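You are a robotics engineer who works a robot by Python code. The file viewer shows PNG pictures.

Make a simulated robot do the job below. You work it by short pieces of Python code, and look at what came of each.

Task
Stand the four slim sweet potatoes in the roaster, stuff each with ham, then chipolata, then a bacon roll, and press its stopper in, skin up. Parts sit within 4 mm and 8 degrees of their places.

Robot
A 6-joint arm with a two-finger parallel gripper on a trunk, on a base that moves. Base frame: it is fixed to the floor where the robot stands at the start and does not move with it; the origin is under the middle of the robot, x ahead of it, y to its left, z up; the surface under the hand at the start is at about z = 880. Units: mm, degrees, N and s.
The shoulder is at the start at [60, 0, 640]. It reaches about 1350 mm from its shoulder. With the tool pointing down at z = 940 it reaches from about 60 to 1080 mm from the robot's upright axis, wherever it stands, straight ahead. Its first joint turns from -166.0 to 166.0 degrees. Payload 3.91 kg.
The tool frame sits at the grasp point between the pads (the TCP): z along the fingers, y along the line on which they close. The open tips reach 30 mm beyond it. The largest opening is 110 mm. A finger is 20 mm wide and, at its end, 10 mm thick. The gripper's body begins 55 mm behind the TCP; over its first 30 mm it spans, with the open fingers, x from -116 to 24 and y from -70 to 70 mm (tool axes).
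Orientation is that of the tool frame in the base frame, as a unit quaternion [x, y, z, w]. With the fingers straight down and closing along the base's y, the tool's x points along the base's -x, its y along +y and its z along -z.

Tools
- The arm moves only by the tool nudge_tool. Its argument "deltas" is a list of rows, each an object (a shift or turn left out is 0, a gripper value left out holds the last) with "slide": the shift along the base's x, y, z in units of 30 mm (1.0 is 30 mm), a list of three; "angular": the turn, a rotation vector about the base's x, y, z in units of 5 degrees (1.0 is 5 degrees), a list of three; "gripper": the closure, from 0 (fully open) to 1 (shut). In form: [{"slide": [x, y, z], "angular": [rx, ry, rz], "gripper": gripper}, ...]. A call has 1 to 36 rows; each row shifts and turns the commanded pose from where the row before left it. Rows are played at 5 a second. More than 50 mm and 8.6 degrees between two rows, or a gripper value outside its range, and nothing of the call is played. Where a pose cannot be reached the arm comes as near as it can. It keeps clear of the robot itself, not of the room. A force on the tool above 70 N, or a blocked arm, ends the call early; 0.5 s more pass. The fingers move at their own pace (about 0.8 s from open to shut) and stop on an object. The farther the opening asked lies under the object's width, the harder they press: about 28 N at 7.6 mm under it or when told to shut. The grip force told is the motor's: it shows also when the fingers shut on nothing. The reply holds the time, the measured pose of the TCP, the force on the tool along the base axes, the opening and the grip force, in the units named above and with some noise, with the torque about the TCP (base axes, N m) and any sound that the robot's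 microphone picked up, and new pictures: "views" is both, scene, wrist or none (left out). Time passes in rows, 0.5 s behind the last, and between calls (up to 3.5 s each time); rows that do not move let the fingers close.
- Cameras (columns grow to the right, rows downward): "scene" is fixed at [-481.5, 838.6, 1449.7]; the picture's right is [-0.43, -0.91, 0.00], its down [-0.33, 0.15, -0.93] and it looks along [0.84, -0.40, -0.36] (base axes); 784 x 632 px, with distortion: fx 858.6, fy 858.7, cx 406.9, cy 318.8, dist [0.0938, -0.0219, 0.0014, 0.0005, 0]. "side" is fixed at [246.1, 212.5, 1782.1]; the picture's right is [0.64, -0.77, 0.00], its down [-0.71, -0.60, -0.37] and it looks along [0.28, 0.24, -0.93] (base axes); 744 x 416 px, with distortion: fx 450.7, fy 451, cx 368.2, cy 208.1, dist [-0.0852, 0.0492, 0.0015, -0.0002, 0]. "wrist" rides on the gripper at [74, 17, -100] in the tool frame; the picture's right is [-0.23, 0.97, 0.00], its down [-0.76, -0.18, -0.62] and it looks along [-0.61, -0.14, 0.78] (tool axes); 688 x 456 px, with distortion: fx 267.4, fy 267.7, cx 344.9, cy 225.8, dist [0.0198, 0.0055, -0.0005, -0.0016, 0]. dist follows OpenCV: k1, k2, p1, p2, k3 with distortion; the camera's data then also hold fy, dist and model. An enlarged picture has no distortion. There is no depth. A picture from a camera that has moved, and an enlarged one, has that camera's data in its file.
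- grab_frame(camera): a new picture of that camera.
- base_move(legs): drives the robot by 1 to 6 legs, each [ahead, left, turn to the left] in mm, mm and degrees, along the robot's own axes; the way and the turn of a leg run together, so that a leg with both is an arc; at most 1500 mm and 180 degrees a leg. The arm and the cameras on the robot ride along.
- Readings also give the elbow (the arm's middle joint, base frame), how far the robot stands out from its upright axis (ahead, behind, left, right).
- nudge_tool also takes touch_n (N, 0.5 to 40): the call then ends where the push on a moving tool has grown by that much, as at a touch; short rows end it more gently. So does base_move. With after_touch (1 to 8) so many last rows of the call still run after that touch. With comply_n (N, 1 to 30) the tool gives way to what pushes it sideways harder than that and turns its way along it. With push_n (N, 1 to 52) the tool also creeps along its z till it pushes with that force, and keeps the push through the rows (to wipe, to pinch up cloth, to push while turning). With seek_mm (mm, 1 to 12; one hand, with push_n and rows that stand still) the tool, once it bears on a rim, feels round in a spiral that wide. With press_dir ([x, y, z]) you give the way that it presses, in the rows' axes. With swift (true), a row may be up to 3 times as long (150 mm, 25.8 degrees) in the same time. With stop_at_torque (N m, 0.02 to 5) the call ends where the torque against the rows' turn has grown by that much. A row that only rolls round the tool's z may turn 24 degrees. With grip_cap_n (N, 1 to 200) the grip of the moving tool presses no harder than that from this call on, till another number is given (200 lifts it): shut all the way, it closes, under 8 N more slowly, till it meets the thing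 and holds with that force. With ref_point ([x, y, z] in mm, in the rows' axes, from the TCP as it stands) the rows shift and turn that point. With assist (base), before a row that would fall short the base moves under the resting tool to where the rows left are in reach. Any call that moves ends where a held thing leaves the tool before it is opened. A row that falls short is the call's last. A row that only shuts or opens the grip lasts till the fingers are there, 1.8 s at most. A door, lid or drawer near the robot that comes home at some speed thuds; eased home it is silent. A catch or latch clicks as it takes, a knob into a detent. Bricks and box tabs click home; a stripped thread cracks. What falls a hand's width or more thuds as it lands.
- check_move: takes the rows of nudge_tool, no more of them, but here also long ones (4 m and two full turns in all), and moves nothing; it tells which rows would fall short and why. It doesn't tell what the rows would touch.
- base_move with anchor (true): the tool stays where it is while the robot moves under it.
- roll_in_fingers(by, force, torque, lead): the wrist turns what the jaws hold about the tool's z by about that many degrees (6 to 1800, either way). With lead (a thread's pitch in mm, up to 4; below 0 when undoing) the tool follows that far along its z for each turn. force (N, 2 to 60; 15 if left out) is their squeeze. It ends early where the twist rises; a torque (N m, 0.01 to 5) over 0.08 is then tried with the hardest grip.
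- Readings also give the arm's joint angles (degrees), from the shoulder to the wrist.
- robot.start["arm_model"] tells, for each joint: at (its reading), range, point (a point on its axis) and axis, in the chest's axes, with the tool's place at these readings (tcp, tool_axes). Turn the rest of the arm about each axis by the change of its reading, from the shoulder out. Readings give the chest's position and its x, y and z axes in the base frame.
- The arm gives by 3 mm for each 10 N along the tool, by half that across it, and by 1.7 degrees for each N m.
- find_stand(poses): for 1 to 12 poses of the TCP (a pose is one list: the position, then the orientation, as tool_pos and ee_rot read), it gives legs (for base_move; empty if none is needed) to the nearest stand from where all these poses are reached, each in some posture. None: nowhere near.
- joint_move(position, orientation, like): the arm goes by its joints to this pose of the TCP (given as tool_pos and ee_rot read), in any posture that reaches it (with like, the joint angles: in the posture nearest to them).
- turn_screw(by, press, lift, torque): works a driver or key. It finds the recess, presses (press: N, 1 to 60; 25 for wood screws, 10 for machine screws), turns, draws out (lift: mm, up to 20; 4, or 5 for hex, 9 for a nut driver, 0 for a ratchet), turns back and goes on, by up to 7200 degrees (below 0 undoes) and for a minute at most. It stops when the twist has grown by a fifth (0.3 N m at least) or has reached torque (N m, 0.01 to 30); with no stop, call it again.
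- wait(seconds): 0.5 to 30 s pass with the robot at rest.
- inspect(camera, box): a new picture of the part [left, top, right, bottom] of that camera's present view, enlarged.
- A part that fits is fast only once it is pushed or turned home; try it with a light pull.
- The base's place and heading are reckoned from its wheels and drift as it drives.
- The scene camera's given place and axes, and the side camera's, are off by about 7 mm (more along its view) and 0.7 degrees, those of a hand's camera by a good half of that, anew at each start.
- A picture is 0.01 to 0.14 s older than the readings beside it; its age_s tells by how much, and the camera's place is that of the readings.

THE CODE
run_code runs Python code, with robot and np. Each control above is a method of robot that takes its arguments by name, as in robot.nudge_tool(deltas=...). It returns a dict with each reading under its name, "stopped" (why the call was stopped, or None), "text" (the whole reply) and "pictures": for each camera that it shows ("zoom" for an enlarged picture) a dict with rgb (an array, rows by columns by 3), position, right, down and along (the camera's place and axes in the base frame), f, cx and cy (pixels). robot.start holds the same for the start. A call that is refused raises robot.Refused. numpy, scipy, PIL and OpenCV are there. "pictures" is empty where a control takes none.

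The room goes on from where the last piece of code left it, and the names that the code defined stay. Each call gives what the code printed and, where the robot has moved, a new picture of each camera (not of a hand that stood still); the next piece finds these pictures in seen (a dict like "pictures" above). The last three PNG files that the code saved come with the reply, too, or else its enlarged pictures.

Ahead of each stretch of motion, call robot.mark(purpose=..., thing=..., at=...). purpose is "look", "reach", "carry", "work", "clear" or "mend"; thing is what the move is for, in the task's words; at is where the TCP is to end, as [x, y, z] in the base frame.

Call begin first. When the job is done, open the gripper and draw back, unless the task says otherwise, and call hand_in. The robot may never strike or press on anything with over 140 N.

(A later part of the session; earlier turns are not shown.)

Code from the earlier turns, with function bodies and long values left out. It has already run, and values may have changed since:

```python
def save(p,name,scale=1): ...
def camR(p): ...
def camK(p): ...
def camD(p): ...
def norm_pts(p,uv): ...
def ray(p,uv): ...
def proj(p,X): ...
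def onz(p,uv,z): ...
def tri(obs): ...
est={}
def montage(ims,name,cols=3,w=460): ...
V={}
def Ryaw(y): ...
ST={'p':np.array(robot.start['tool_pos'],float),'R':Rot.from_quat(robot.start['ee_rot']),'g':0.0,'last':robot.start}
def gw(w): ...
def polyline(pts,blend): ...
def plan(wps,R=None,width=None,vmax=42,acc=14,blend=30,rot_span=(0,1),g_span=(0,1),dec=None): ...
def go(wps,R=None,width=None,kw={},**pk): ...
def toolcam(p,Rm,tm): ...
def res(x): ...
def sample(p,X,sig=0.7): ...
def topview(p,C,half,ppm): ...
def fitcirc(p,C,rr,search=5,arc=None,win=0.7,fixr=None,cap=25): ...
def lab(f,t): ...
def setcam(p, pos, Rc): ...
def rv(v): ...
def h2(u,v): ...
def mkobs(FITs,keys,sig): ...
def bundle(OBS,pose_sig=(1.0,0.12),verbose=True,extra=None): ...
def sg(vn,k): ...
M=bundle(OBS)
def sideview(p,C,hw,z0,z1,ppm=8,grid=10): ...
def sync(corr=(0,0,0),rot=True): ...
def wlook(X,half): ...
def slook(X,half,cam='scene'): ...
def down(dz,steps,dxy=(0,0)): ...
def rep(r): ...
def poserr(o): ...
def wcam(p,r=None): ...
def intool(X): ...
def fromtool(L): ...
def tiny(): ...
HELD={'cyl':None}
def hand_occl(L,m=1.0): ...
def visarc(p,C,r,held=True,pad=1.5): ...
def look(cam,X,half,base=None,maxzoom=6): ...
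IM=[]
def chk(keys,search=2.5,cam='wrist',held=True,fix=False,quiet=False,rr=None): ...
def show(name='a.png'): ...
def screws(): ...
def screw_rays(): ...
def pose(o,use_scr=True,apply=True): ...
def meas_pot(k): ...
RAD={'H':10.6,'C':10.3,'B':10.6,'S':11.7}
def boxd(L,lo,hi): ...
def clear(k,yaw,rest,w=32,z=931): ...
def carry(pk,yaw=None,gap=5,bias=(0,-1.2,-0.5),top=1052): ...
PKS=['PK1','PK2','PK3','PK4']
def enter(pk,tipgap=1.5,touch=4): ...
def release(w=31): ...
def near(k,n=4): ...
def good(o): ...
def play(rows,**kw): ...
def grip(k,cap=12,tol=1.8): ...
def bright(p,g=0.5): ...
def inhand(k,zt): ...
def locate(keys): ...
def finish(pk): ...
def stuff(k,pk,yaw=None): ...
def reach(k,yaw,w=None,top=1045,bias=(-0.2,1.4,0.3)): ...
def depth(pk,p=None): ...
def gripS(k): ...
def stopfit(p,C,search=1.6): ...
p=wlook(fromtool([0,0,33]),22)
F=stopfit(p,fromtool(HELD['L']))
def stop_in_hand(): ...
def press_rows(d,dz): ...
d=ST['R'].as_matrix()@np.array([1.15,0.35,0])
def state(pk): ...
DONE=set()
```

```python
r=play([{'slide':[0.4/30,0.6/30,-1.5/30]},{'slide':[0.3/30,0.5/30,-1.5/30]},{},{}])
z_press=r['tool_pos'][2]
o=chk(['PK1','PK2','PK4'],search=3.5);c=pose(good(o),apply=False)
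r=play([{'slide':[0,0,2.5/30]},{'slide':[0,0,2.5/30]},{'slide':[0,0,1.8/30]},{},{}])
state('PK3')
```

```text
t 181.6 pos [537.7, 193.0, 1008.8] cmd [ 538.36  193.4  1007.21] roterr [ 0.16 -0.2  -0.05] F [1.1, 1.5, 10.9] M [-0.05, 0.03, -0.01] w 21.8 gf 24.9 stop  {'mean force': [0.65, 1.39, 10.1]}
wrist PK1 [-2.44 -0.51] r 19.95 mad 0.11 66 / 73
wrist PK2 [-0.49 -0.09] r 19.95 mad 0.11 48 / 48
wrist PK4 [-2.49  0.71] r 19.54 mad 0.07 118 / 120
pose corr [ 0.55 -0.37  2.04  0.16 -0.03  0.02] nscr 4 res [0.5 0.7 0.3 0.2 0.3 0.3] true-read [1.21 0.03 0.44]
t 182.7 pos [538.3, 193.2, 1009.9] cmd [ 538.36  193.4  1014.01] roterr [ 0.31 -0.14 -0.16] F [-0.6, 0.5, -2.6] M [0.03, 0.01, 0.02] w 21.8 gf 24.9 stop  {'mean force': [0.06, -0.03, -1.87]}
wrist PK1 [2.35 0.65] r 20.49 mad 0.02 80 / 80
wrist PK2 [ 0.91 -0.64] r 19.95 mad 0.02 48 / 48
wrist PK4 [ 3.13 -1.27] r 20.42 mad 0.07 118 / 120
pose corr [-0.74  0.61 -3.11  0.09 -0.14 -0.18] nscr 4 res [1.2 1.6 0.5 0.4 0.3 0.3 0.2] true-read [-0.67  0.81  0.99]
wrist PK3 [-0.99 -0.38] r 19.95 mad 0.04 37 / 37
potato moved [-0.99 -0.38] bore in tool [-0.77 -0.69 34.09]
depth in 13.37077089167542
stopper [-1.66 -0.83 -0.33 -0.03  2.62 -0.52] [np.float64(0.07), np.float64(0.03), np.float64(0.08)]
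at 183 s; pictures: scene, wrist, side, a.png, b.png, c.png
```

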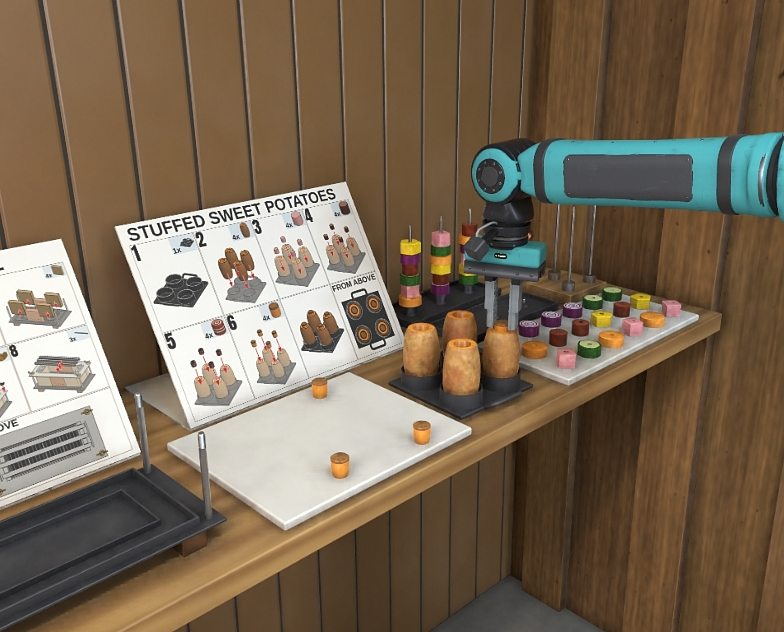

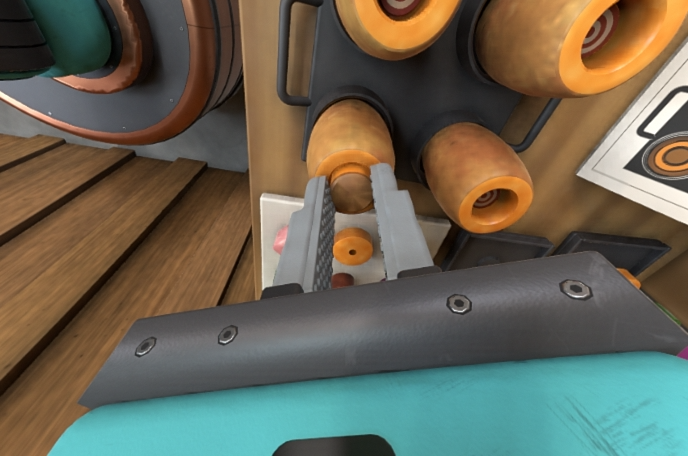

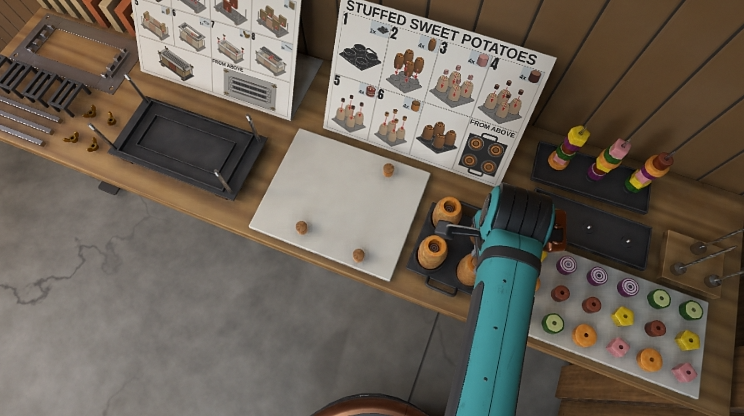

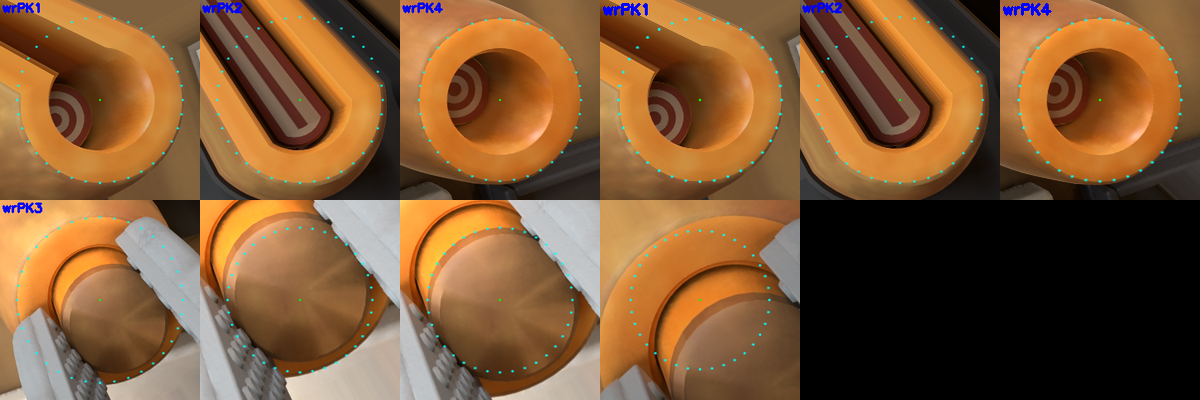

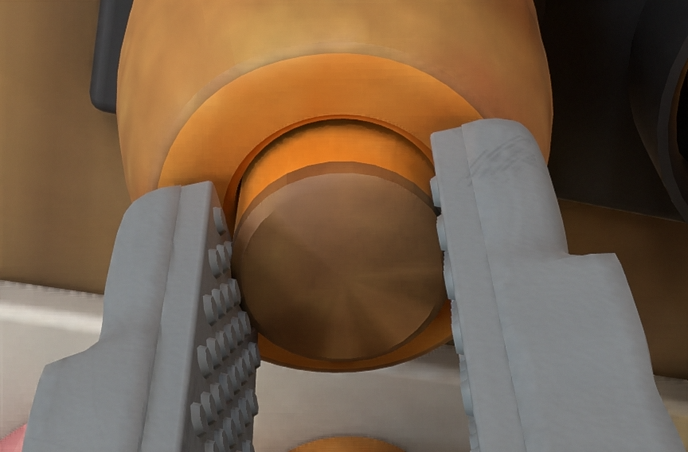

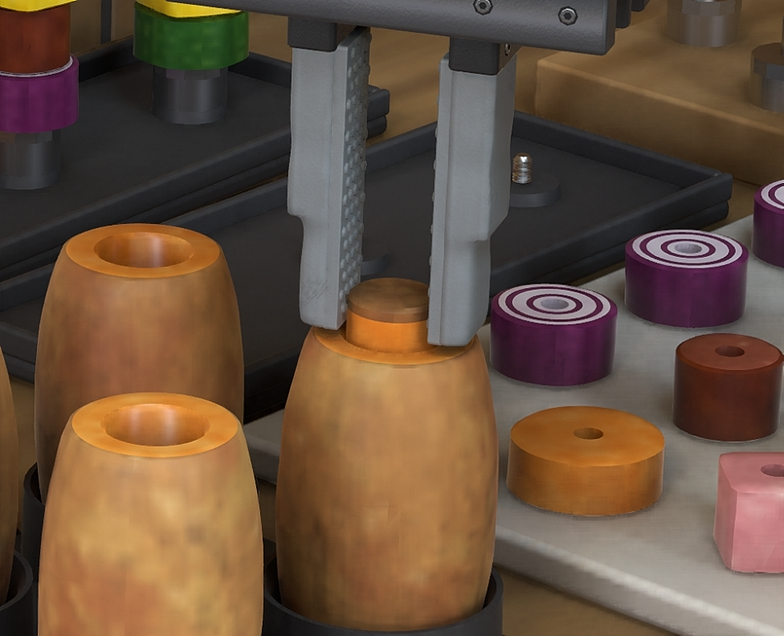

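```python
r=play([{'slide':[1.0/30,0.4/30,-0.6/30]},{'slide':[0,0,-1.2/30]}])
release(35);DONE.add('PK3')
o=chk(['PK1','PK2','PK4'],search=3.5);pose(good(o))
reach('S2',-55,top=1050,bias=(-0.2,1.0,0))
show();save(slook(est['PK3'],25,'side'),'b.png');save(slook(est['PK3']+[0,0,-30],25),'c.png')
```

```text
t 183.4 pos [538.1, 193.4, 1010.7] cmd [ 538.63  194.41 1009.09] roterr [ 0.31 -0.14 -0.16] F [-0.2, 0.5, -0.7] M [-0.01, 0.04, -0.02] w 21.8 gf 24.6 stop  {}
t 184.2 pos [538.4, 193.0, 1010.5] cmd [ 538.63  194.41 1009.09] roterr [ 0.26  0.01 -0.16] F [-0.1, 0.3, 1.0] M [-0.02, -0.02, 0.01] w 34.7 gf 0.0 stop  {'mean force': [0.05, -0.13, 0.19]}
wrist PK1 [-1.72  0.53] r 19.96 mad 0.03 79 / 79
wrist PK2 [-1.19  0.48] r 19.95 mad 0.09 48 / 49
wrist PK4 [-1.53  0.82] r 19.89 mad 0.06 116 / 120
pose corr [ 1.02 -0.68  0.55  0.07 -0.01 -0.06] nscr 4 res [0.5 0.2 0.4 0.2 0.  0.2 0.1] true-read [ 1.25  0.73 -0.86]
room 188.5
t 187.1 pos [424.1, 386.1, 937.2] cmd [423.97 386.31 938.  ] roterr [0.31 0.1  0.49] F [0.7, -0.9, 0.1] M [0.01, 0.0, 0.02] w 34.7 gf 0.0 stop  {}
pose corr [ 0.25 -0.77 -0.48  0.1   0.    0.07] nscr 4 res [0.7 0.2 0.1 0.6 0.8] true-read [ 0.18 -0.66 -0.08]
wrist S2 [-0.03 -0.23] r 11.67 mad 0.02 115 / 120
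pose corr [ 0.02 -0.03 -0.05  0.11  0.01  0.08] nscr 4 res [0.8 0.2 0.  0.7 0.8] true-read [ 0.21 -0.69 -0.13]
S2 in tool [-0.   -0.16 21.04]
at 187 s; pictures: scene, wrist, side, a.png, b.png, c.png
```

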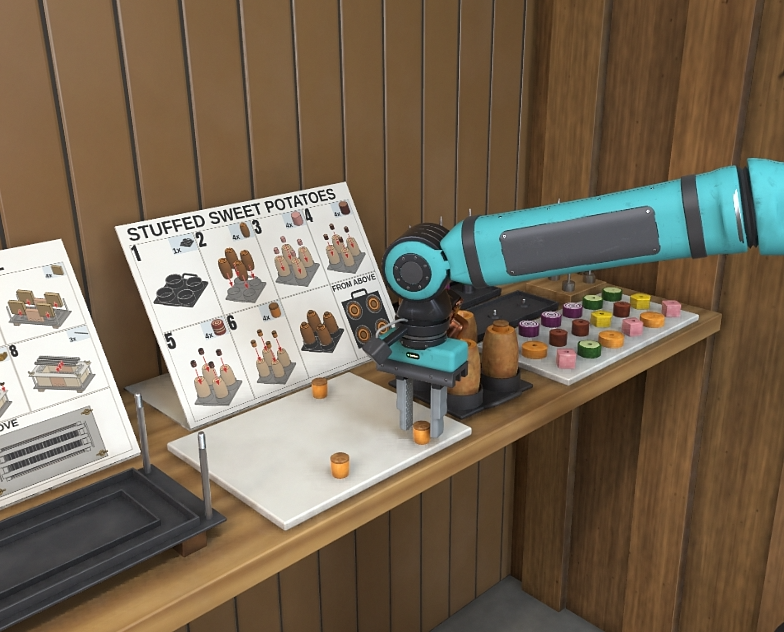

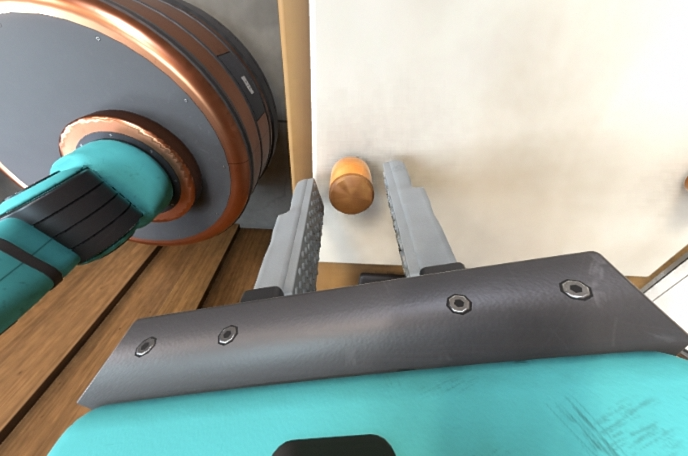

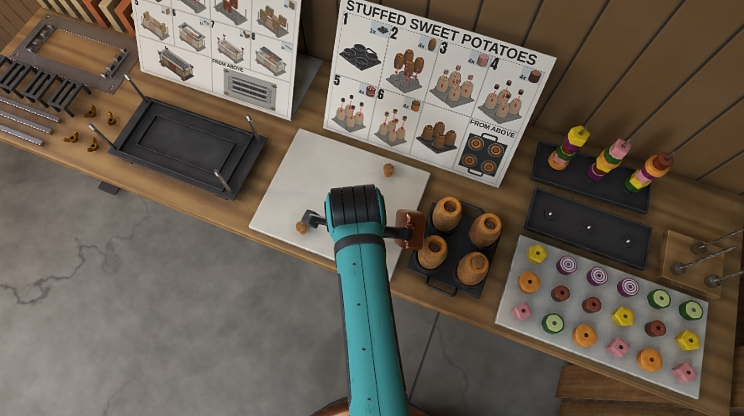

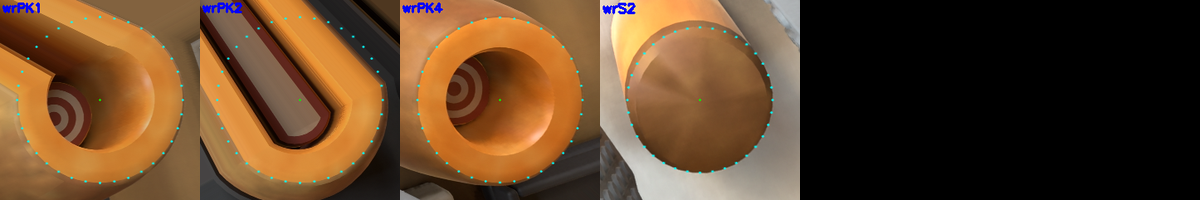

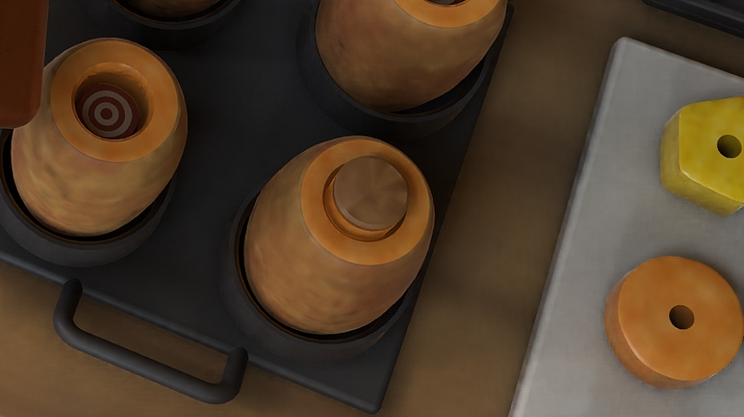

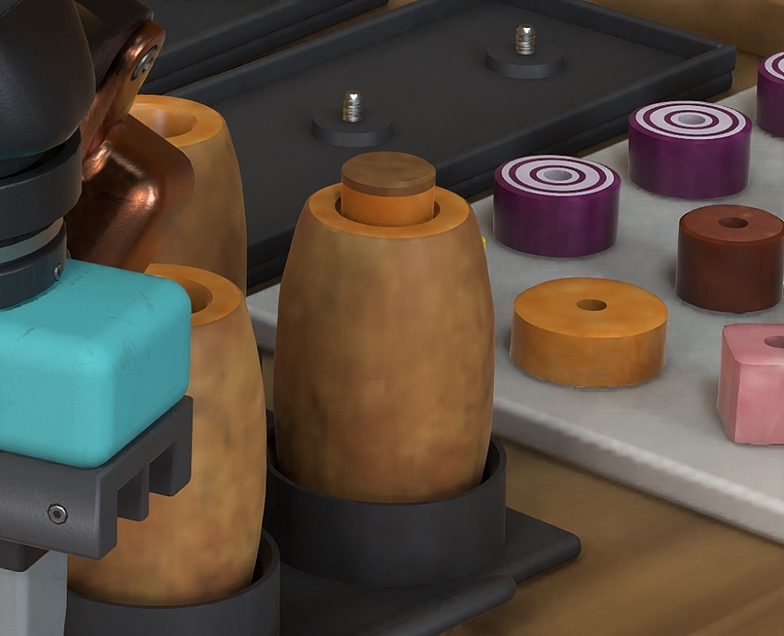

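```python
meas_pot('K3')
def gripS(k):
    d=np.r_[est[k][:2],938.7]-ST['p'];rows=[]
    if np.linalg.norm(d[:2])>1.6 or abs(d[2])>1.0: rows.append({'slide':(d/30).tolist(),'gripper':gw(31)})
    r=play(rows+[{'gripper':gw(13)},{}],grip_cap_n=200)
    assert 18<r['gripper_width']<25,r['gripper_width']
    if rows: pose({})
    HELD.update(k=k,zt=ST['p'][2]-est[k][2],zb=ST['p'][2]-891.6);HELD['cyl']=(RAD[k[0]]+1,HELD['zt']-1,HELD['zb']+1)
    HELD['L']=inhand(k,HELD['zt'])
def bringS(k,pk,yaw=None):
    gripS(k);carry(pk,yaw,gap=4,bias=(0,-1.7,0),top=1062)
    o=locate(PKS);A=stop_in_hand();B=intool(chk([pk],search=1.4)[pk]['C']);print('bore in tool',B,intool(est[pk]),'zb',HELD['zb']);return A,B
A,B=bringS('S2','PK4')
show();save(wlook(est['PK4']+[0,0,10],28),'b.png')
```

```text
PK3 [539.57 194.96 976.81] [0.0, 0.0] off cup [-0.16  1.11] 19.93 19.95
t 188.0 pos [423.7, 387.4, 938.4] cmd [424.17 385.31 938.7 ] roterr [ 0.21  0.15 -0.03] F [-0.4, 0.3, 0.3] M [0.04, -0.04, 0.0] w 21.8 gf 24.7 stop  {'mean force': [-0.03, 0.38, -0.05]}
pose corr [ 0.06  0.26 -0.19 -0.   -0.   -0.01] nscr 4 res [0.1 0.1 0.  0.1] true-read [ 0.54 -1.83  0.11]
in hand [-1.16 -0.14 22.48] r 11.76 0.03 105
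room 134.3
t 191.3 pos [618.7, 220.4, 1027.2] cmd [ 618.94  219.25 1027.6 ] roterr [ 0.21  0.15 -0.03] F [0.5, -0.2, -0.2] M [-0.04, 0.04, 0.0] w 21.8 gf 24.9 stop  {'mean force': [-0.03, -0.12, -0.36]}
pose corr [-1.    1.2   0.71  0.07  0.02 -0.16] nscr 4 res [0.7 0.8 0.5 0.1 0.1 0.3 0.4] true-read [-0.88  0.62  0.91]
wrist PK1 [-0.26 -0.14] r 19.95 mad 0.04 52 / 52
wrist PK2 [-0.05 -0.31] r 19.95 mad 0.05 31 / 34
wrist PK3 [ 0.25 -0.35] r 19.95 mad 0.07 113 / 120
wrist PK4 [-0.06 -0.06] r 19.95 mad 0.04 55 / 55
pose corr [-0.06  0.03  0.1   0.07 -0.02 -0.14] nscr 4 res [0.5 0.8 0.4 0.4 0.1 0.3 0.4] true-read [-0.95  0.65  1.01]
stopper [-1.32 -0.19 -0.93 -0.15 -0.84 -0.25] [np.float64(0.0), np.float64(0.01), np.float64(0.02)]
wrist PK4 [-0.11 -0.06] r 19.95 mad 0.04 55 / 55
bore in tool [-1.91  0.65 51.51] [-1.92  0.77 51.51] zb 46.90972615844157
at 191 s; pictures: scene, wrist, side, a.png, b.png
```

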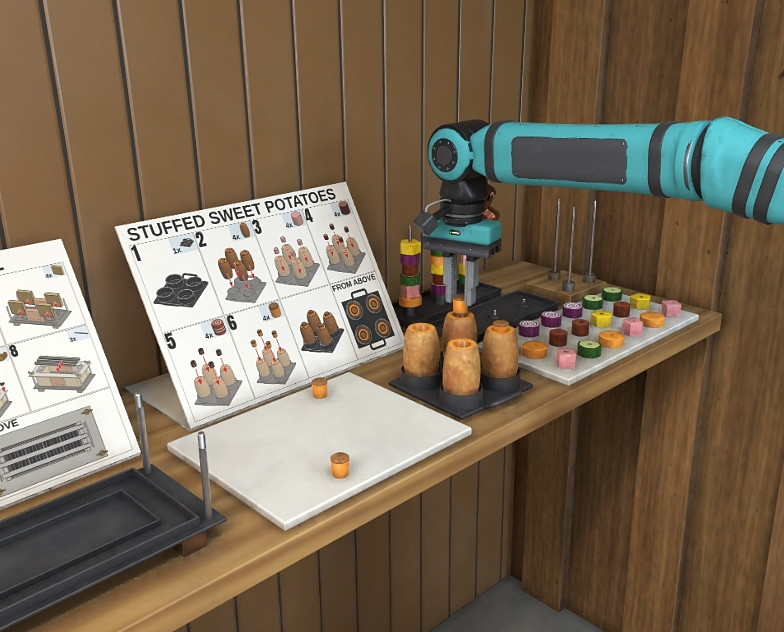

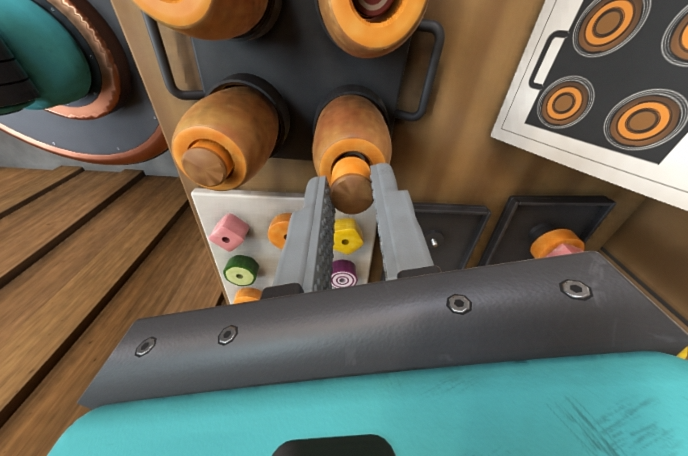

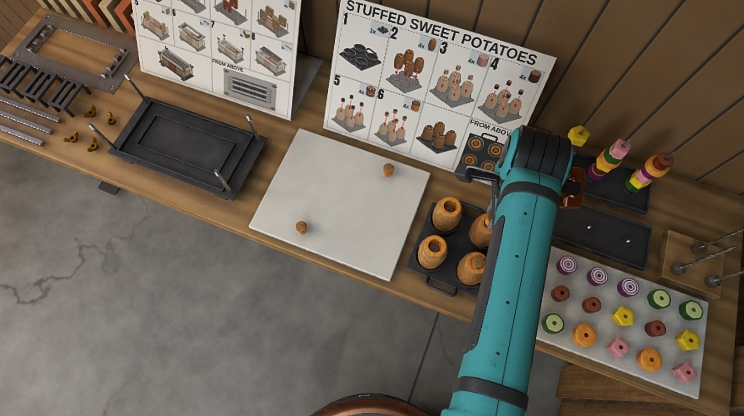

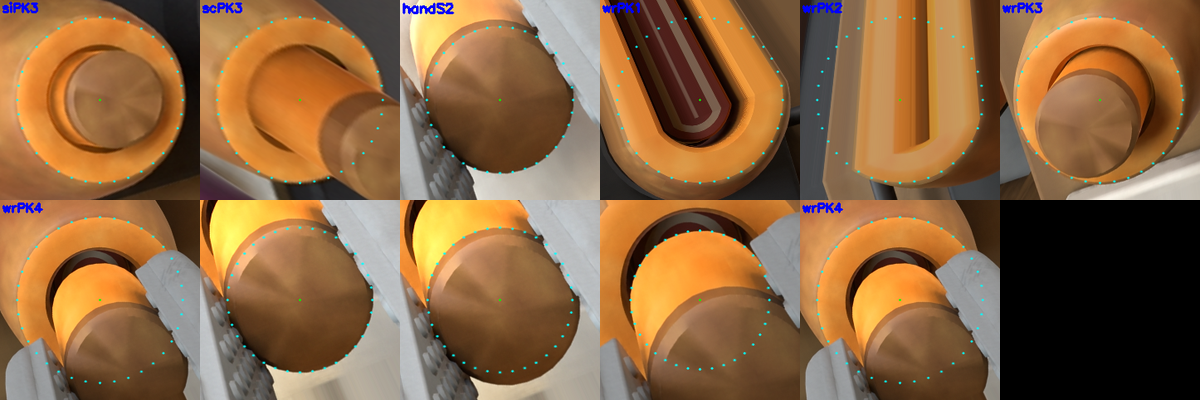

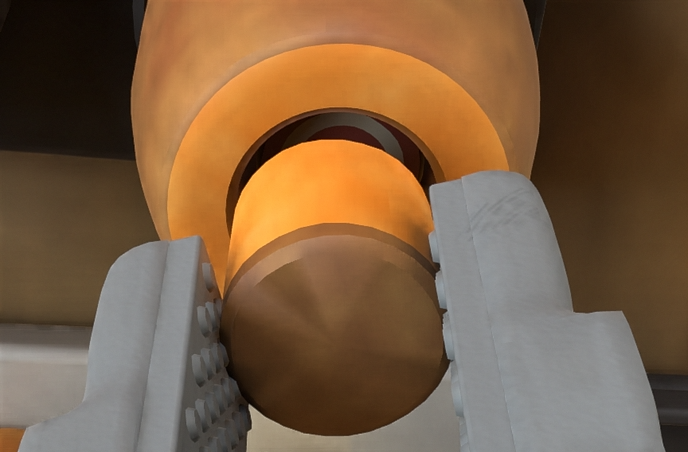

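```python
def pressS(pk,A,B):
    robot.mark(purpose='work',thing='stopper',at=[round(float(v),1) for v in est[pk]+[0,0,32.5]])
    L=(A[1]+A[2])/2;d=ST['R'].as_matrix()@np.r_[(B-L)[:2],0];assert np.linalg.norm(d)<4
    r=play(press_rows(d,B[2]-HELD['zb']+14.2+4.2)+[{}],touch_n=16)
    o=chk([k for k in PKS if k!=pk],search=4.5);c=pose(good(o),apply=False)
    print('depth in',HELD['zb']-(ST['p'][2]+c[2]-est[pk][2]));return r,c
r,c=pressS('PK4',A,B)
show();save(slook(est['PK4']+[0,0,5],25),'c.png')
```

```text
room 122.6
t 194.2 pos [619.9, 220.9, 1008.3] cmd [ 619.04  220.7  1005.2 ] roterr [-0.05  0.15 -0.03] F [0.0, -1.8, 5.9] M [-0.04, -0.02, 0.05] w 21.8 gf 25.3 stop  {'heard': 'snap'}
wrist PK1 [-0.75  0.72] r 19.95 mad 0.07 50 / 50
wrist PK2 [1.09 0.98] r 19.95 mad 0.07 30 / 30
wrist PK3 [1.01 2.04] r 19.7 mad 0.08 108 / 120
pose corr [ 0.18 -0.77  2.47 -0.01  0.03 -0.22] nscr 4 res [1.4 1.3 0.4 0.2 0.4 0.4] true-read [-0.69 -0.97 -0.63]
depth in 15.929211242860902
at 194 s; pictures: scene, wrist, side, a.png, c.png
```

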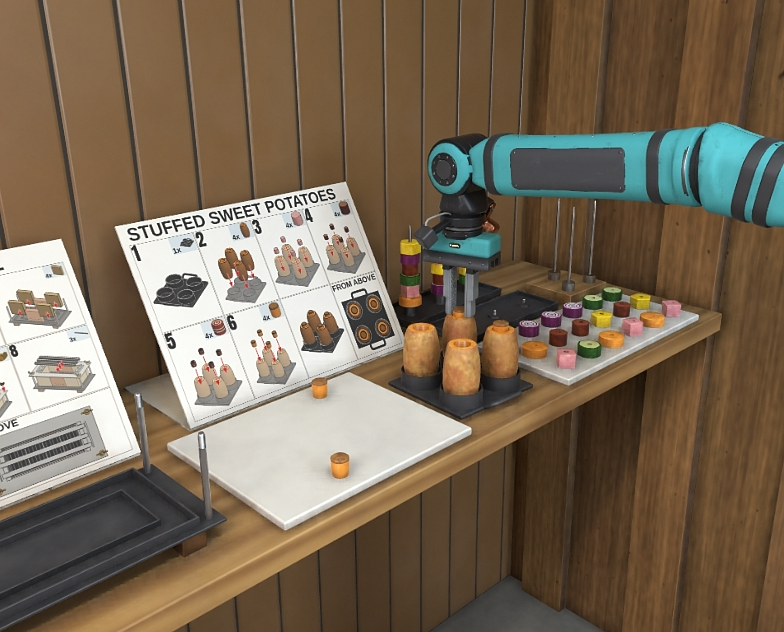

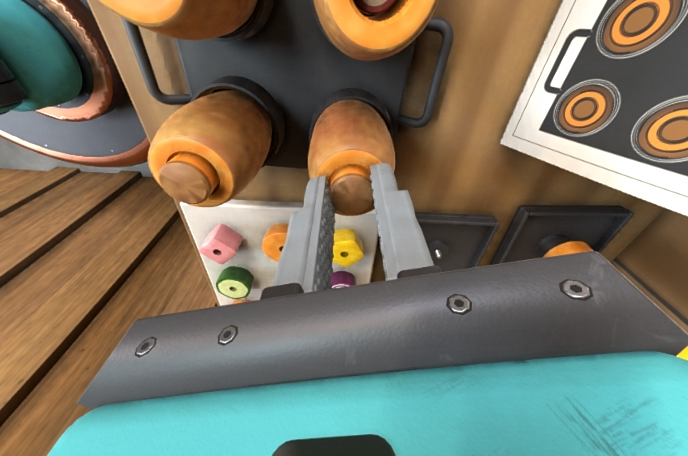

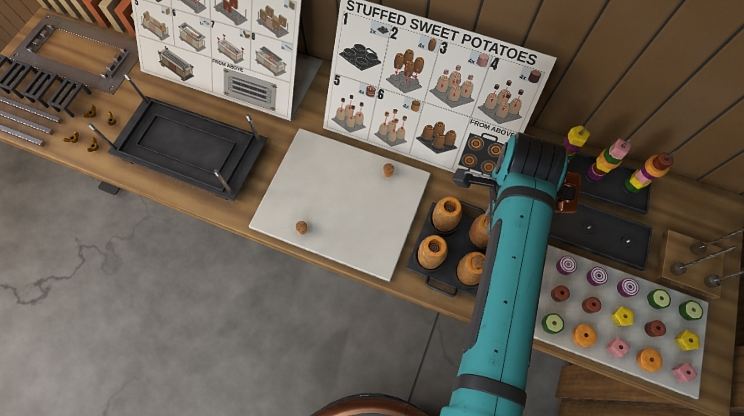

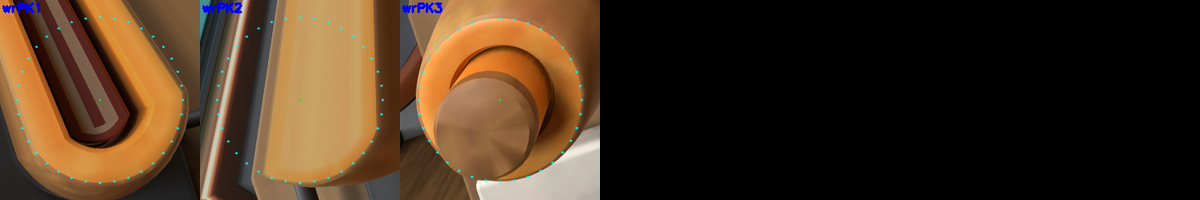

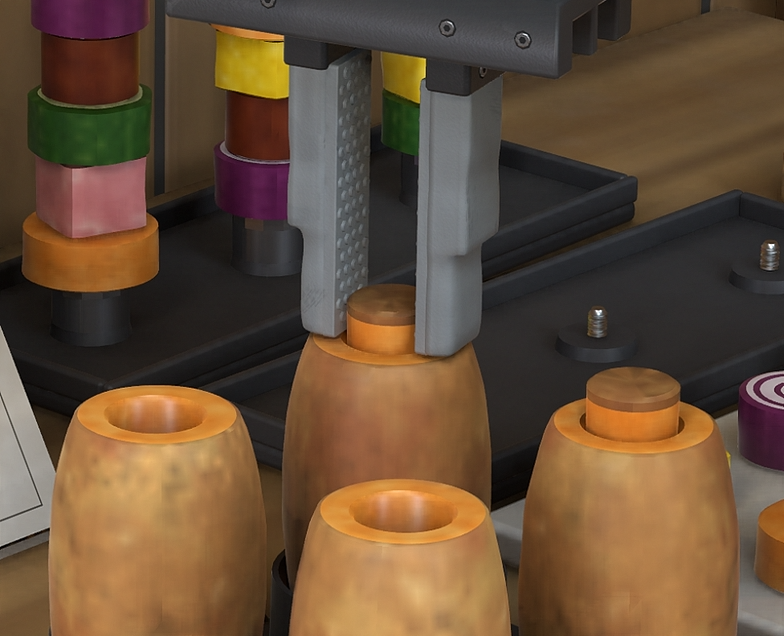

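```python
def pull(c,dxy=(0,0),F=6):
    up=c[2]+0.09*F+2.6
    r=play([{'slide':[0,0,up*.4/30]},{'slide':[0,0,up*.35/30]},{'slide':[dxy[0]/30,dxy[1]/30,up*.25/30]},{},{}]);return r
def after_pull(pk):
    ST['p'][2]=ST['last']['tool_pos'][2]
    o=chk([k for k in PKS if k!=pk],search=3.5);pose(good(o))
    X=fromtool(np.r_[HELD['L'][:2],HELD['zb']-15]);print('potato top from cup',(X-est[pk[1:]])[:2],'lift',X[2]-est[pk][2]);return X
r=pull(c,(0.8,-1.5));X=after_pull('PK4')
show();save(slook(est['PK4']+[0,0,5],25),'c.png')
```

```text
t 195.3 pos [619.4, 219.6, 1010.2] cmd [ 619.84  219.2  1010.81] roterr [ 0.21  0.15 -0.03] F [0.5, 0.1, -2.4] M [0.01, 0.01, 0.02] w 21.8 gf 25.0 stop  {'mean force': [0.27, 0.3, -2.04]}
wrist PK1 [ 0.13 -0.41] r 19.95 mad 0.02 46 / 46
wrist PK3 [ 0.96 -0.35] r 20.01 mad 0.06 110 / 120
pose corr [-0.58  0.26  0.73  0.1  -0.03 -0.2 ] nscr 4 res [0.6 1.  0.1 0.1 0.4 0.6] true-read [-0.14 -0.15  0.73]
potato top from cup [-0.89  0.22] lift 2.3227565717921834
at 195 s; pictures: scene, wrist, side, a.png, c.png
```

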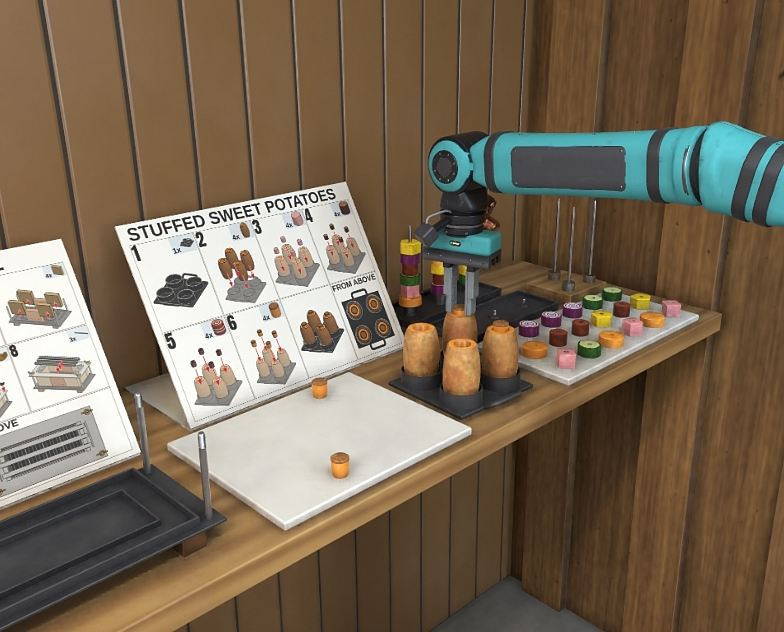

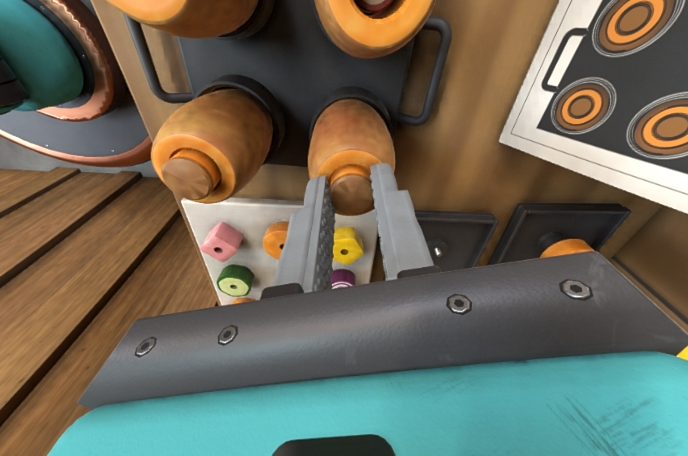

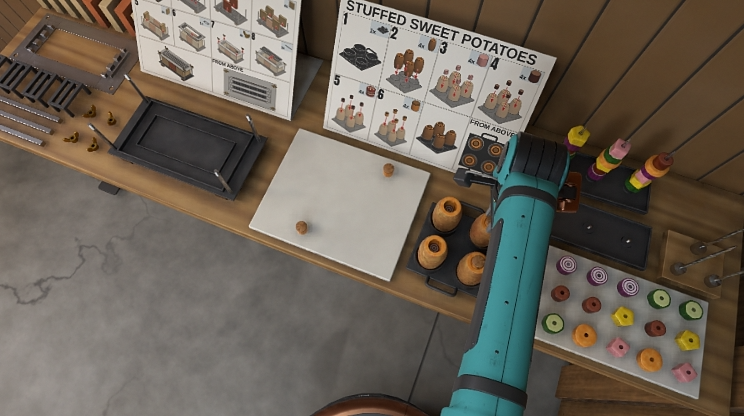

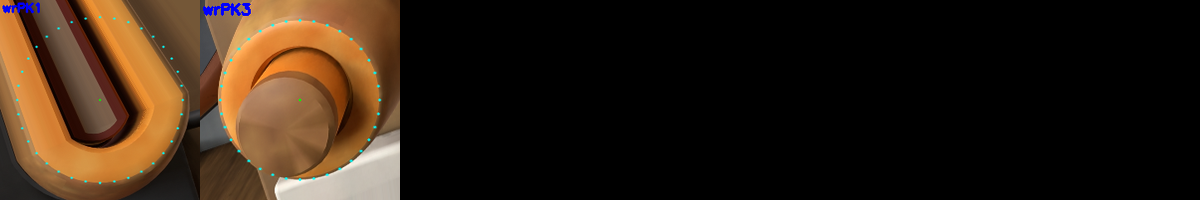

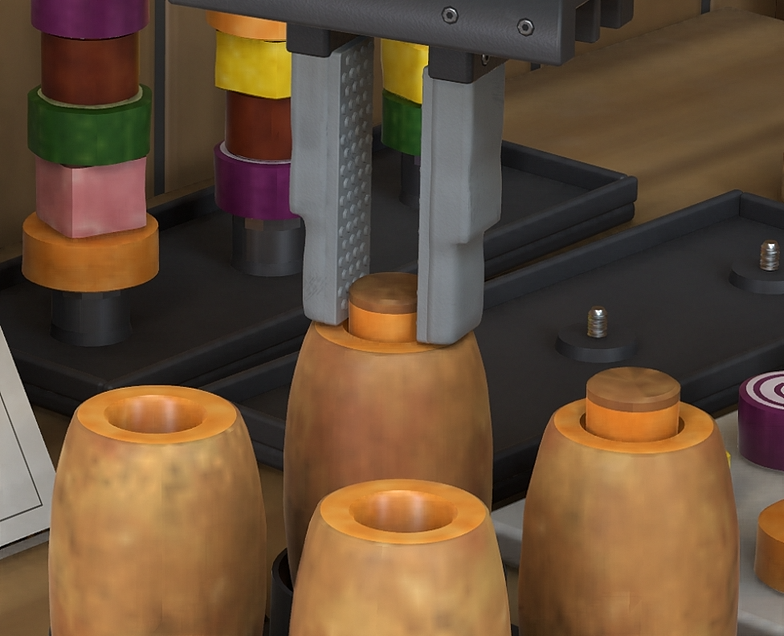

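```python
def setdown(pk,dz,dxy=(0,0)):
    r=play([{'slide':[dxy[0]/30,dxy[1]/30,-dz*.55/30]},{'slide':[0,0,-dz*.45/30]}])
    release(35);DONE.add(pk)
    o=chk([k for k in PKS if k!=pk],search=3.5);pose(good(o))
setdown('PK4',3.6,(0.3,0))
reach('S4',-62,top=1050,bias=(-0.2,1.4,0.9))
meas_pot('K4');meas_pot('K1')
A,B=bringS('S4','PK1')
show();save(wlook(est['PK1']+[0,0,10],28),'b.png')
```

```text
t 196.5 pos [620.5, 218.8, 1007.4] cmd [ 619.56  219.45 1007.33] roterr [ 0.26 -0.   -0.28] F [1.3, -0.1, 2.8] M [0.06, -0.08, -0.02] w 21.8 gf 25.4 stop  {}
t 197.2 pos [620.5, 218.1, 1006.5] cmd [ 619.56  219.45 1007.33] roterr [0.   0.   0.33] F [0.0, -0.8, 1.2] M [-0.03, -0.03, 0.03] w 34.7 gf 0.0 stop  {'mean force': [0.83, -0.08, 2.37]}
wrist PK1 [0.31 0.58] r 19.95 mad 0.04 47 / 47
wrist PK3 [-0.04  0.2 ] r 20.19 mad 0.09 109 / 120
pose corr [-0.22 -0.58 -0.35  0.07 -0.03  0.04] nscr 4 res [0.1 0.5 0.2 0.1 0.4 0.6] true-read [-1.17  0.77  0.48]
room 29.2
t 200.8 pos [610.9, 461.4, 938.1] cmd [610.41 461.03 938.9 ] roterr [-0.16 -0.04 -0.01] F [0.0, 0.2, 0.2] M [0.01, 0.01, 0.02] w 34.8 gf 0.1 stop  {}
pose corr [-1.41 -0.76  0.08 -0.1   0.01  0.01] nscr 4 res [0.6 0.3 0.3 0.2 0. ] true-read [-1.65 -0.94  0.48]
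wrist S4 [-0.14  0.6 ] r 11.96 mad 0.14 113 / 120
pose corr [ 0.01  0.2  -0.09 -0.01  0.01  0.01] nscr 4 res [0.1 0.  0.  0.1] true-read [-1.64 -0.74  0.4 ]
S4 in tool [-1.54  0.71 22.42]
PK4 [620.73 218.73 976.7 ] [0.0, 0.0] off cup [0.03 0.53] 20.01 19.93
PK1 [598.   299.13 976.47] [0.0, 0.0] off cup [ 1.67 -0.03] 20.03 19.95
t 201.7 pos [612.1, 458.5, 939.9] cmd [610.61 459.63 938.7 ] roterr [-0.16 -0.04 -0.01] F [0.2, -0.8, -0.8] M [-0.03, -0.01, 0.0] w 21.7 gf 25.5 stop  {'mean force': [0.02, -0.12, -0.04]}
pose corr [ 0.53 -0.47  1.84 -0.01  0.04  0.01] nscr 4 res [0.2 0.1 0.2 0.3] true-read [-0.96  0.66  0.64]
in hand [-0.97 -0.16 24.46] r 11.71 0.02 105
room 30.8
t 204.6 pos [599.8, 299.9, 1028.7] cmd [ 597.69  298.35 1029.41] roterr [-0.16 -0.04 -0.01] F [0.2, -0.7, 0.7] M [-0.01, 0.01, 0.03] w 21.7 gf 25.4 stop  {'mean force': [-0.11, 0.05, -0.32]}
pose corr [-0.23 -0.62 -0.46 -0.2  -0.   -0.05] nscr 4 res [0.4 0.9 0.7 0.6 0.2 0.3 0.  0.1] true-read [-1.28 -1.4  -0.1 ]
wrist PK1 [0.08 0.01] r 19.95 mad 0.05 60 / 60
wrist PK2 [-0.1   0.21] r 19.97 mad 0.03 112 / 120
wrist PK3 [0.31 0.52] r 20.08 mad 0.05 95 / 109
wrist PK4 [-0.04  0.57] r 19.95 mad 0.01 49 / 51
pose corr [-0.01  0.02 -0.   -0.18  0.   -0.04] nscr 4 res [0.7 0.9 0.7 0.6 0.2 0.1 0.1 0.1] true-read [-1.29 -1.37 -0.1 ]
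stopper [-1.11 -0.16 -0.82 -0.05 -0.69 -0.36] [np.float64(0.0), np.float64(0.0), np.float64(0.01)]
wrist PK1 [0.06 0.04] r 19.95 mad 0.05 60 / 60
bore in tool [ 0.77 -0.09 52.13] [ 0.77 -0.16 52.13] zb 48.9428725590509
at 205 s; pictures: scene, wrist, side, a.png, b.png
```

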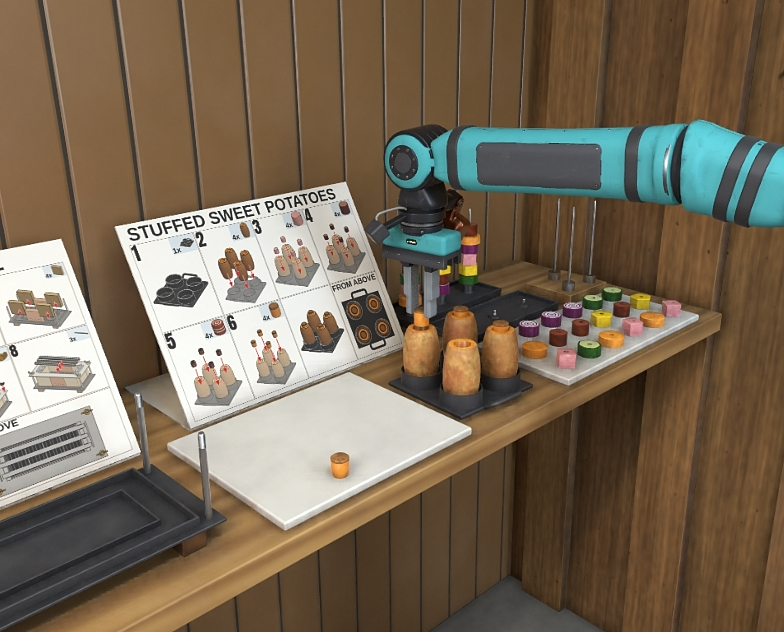

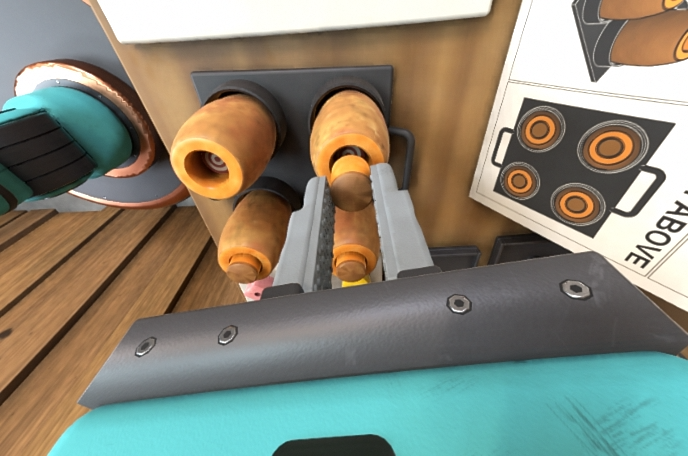

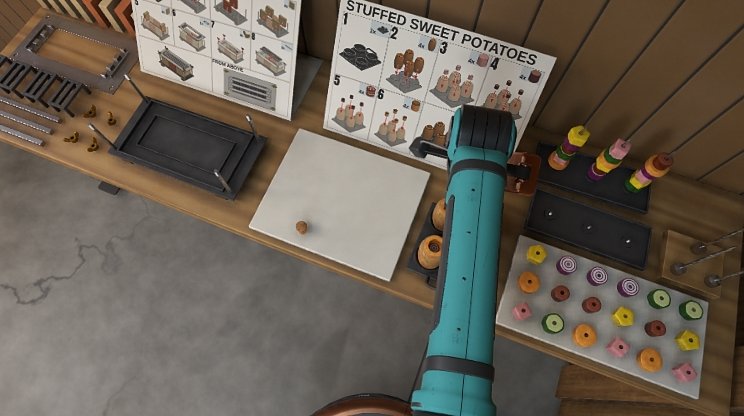

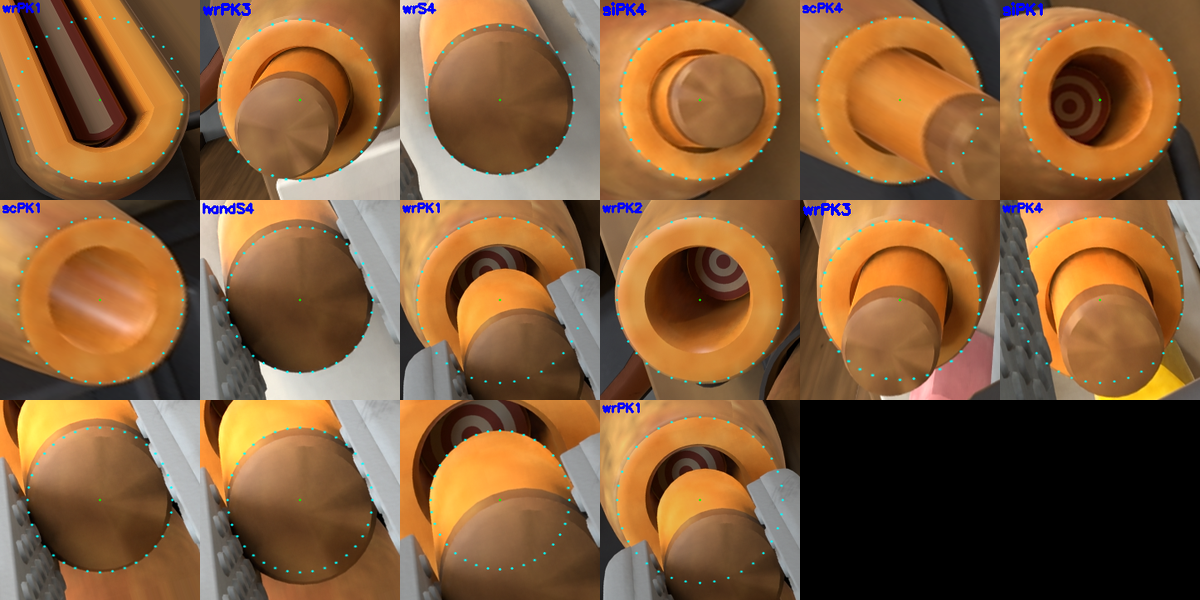

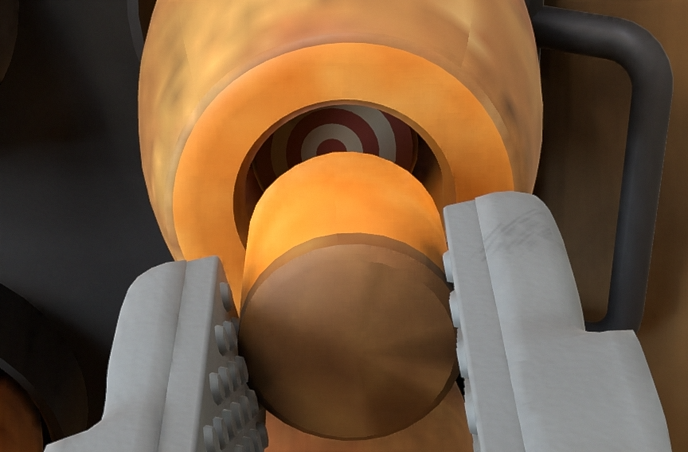

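```python
est['PK1'][2]=976.78
r,c=pressS('PK1',A,B)
pa=slook(est['PK1']+[0,0,5],25)
def pull(c,dxy=(0,0),F=6):
    up=c[2]+0.09*F+1.8
    r=play([{'slide':[0,0,up*.4/30]},{'slide':[0,0,up*.35/30]},{'slide':[dxy[0]/30,dxy[1]/30,up*.25/30]},{},{}]);return r
if r.get('heard')=='snap' and not r['stopped']:
    dxy=(est['K1']-fromtool(np.r_[HELD['L'][:2],33])-c[:3])[:2]*0.7;print(dxy)
    r=pull(c,dxy,r['force'][2]);X=after_pull('PK1')
show();montage([pa,slook(est['PK1']+[0,0,5],25)],'c.png',2,700)
```

```text
room 118.7
t 207.2 pos [598.0, 300.6, 1010.6] cmd [ 597.9   299.93 1007.01] roterr [ 0.14 -0.22 -0.01] F [-2.7, -0.9, 10.2] M [-0.01, 0.01, -0.01] w 21.7 gf 25.0 stop  {'heard': 'snap'}
wrist PK2 [0.99 1.81] r 19.62 mad 0.04 115 / 120
wrist PK3 [0.97 3.03] r 19.95 mad 0.03 62 / 66
pose corr [ 0.04 -0.21  2.62  0.14 -0.04 -0.13] nscr 4 res [0.8 0.9 0.5 0.3 0.3 0.4] true-read [-0.06 -0.87 -0.96]
depth in 16.086896640774853
[-1.35  0.25]
t 208.3 pos [598.1, 299.7, 1011.8] cmd [ 596.55  300.19 1012.35] roterr [ 0.04 -0.16 -0.01] F [-0.1, 0.6, -1.3] M [-0.01, 0.0, 0.0] w 21.7 gf 24.7 stop  {'mean force': [0.04, 0.01, -1.98]}
wrist PK2 [-1.99 -0.78] r 20.19 mad 0.03 115 / 120
wrist PK3 [-1.67 -1.28] r 19.95 mad 0.06 65 / 70
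wrist PK4 [-0.89 -0.78] r 19.95 mad 0.03 31 / 31
pose corr [ 1.35 -0.21 -1.04  0.02 -0.07 -0.01] nscr 4 res [0.5 0.2 0.1 0.2 0.1 0.2] true-read [-0.2   0.28 -1.04]
potato top from cup [ 1.89 -0.11] lift 0.035184582569399936
at 208 s; pictures: scene, wrist, side, a.png, c.png
```

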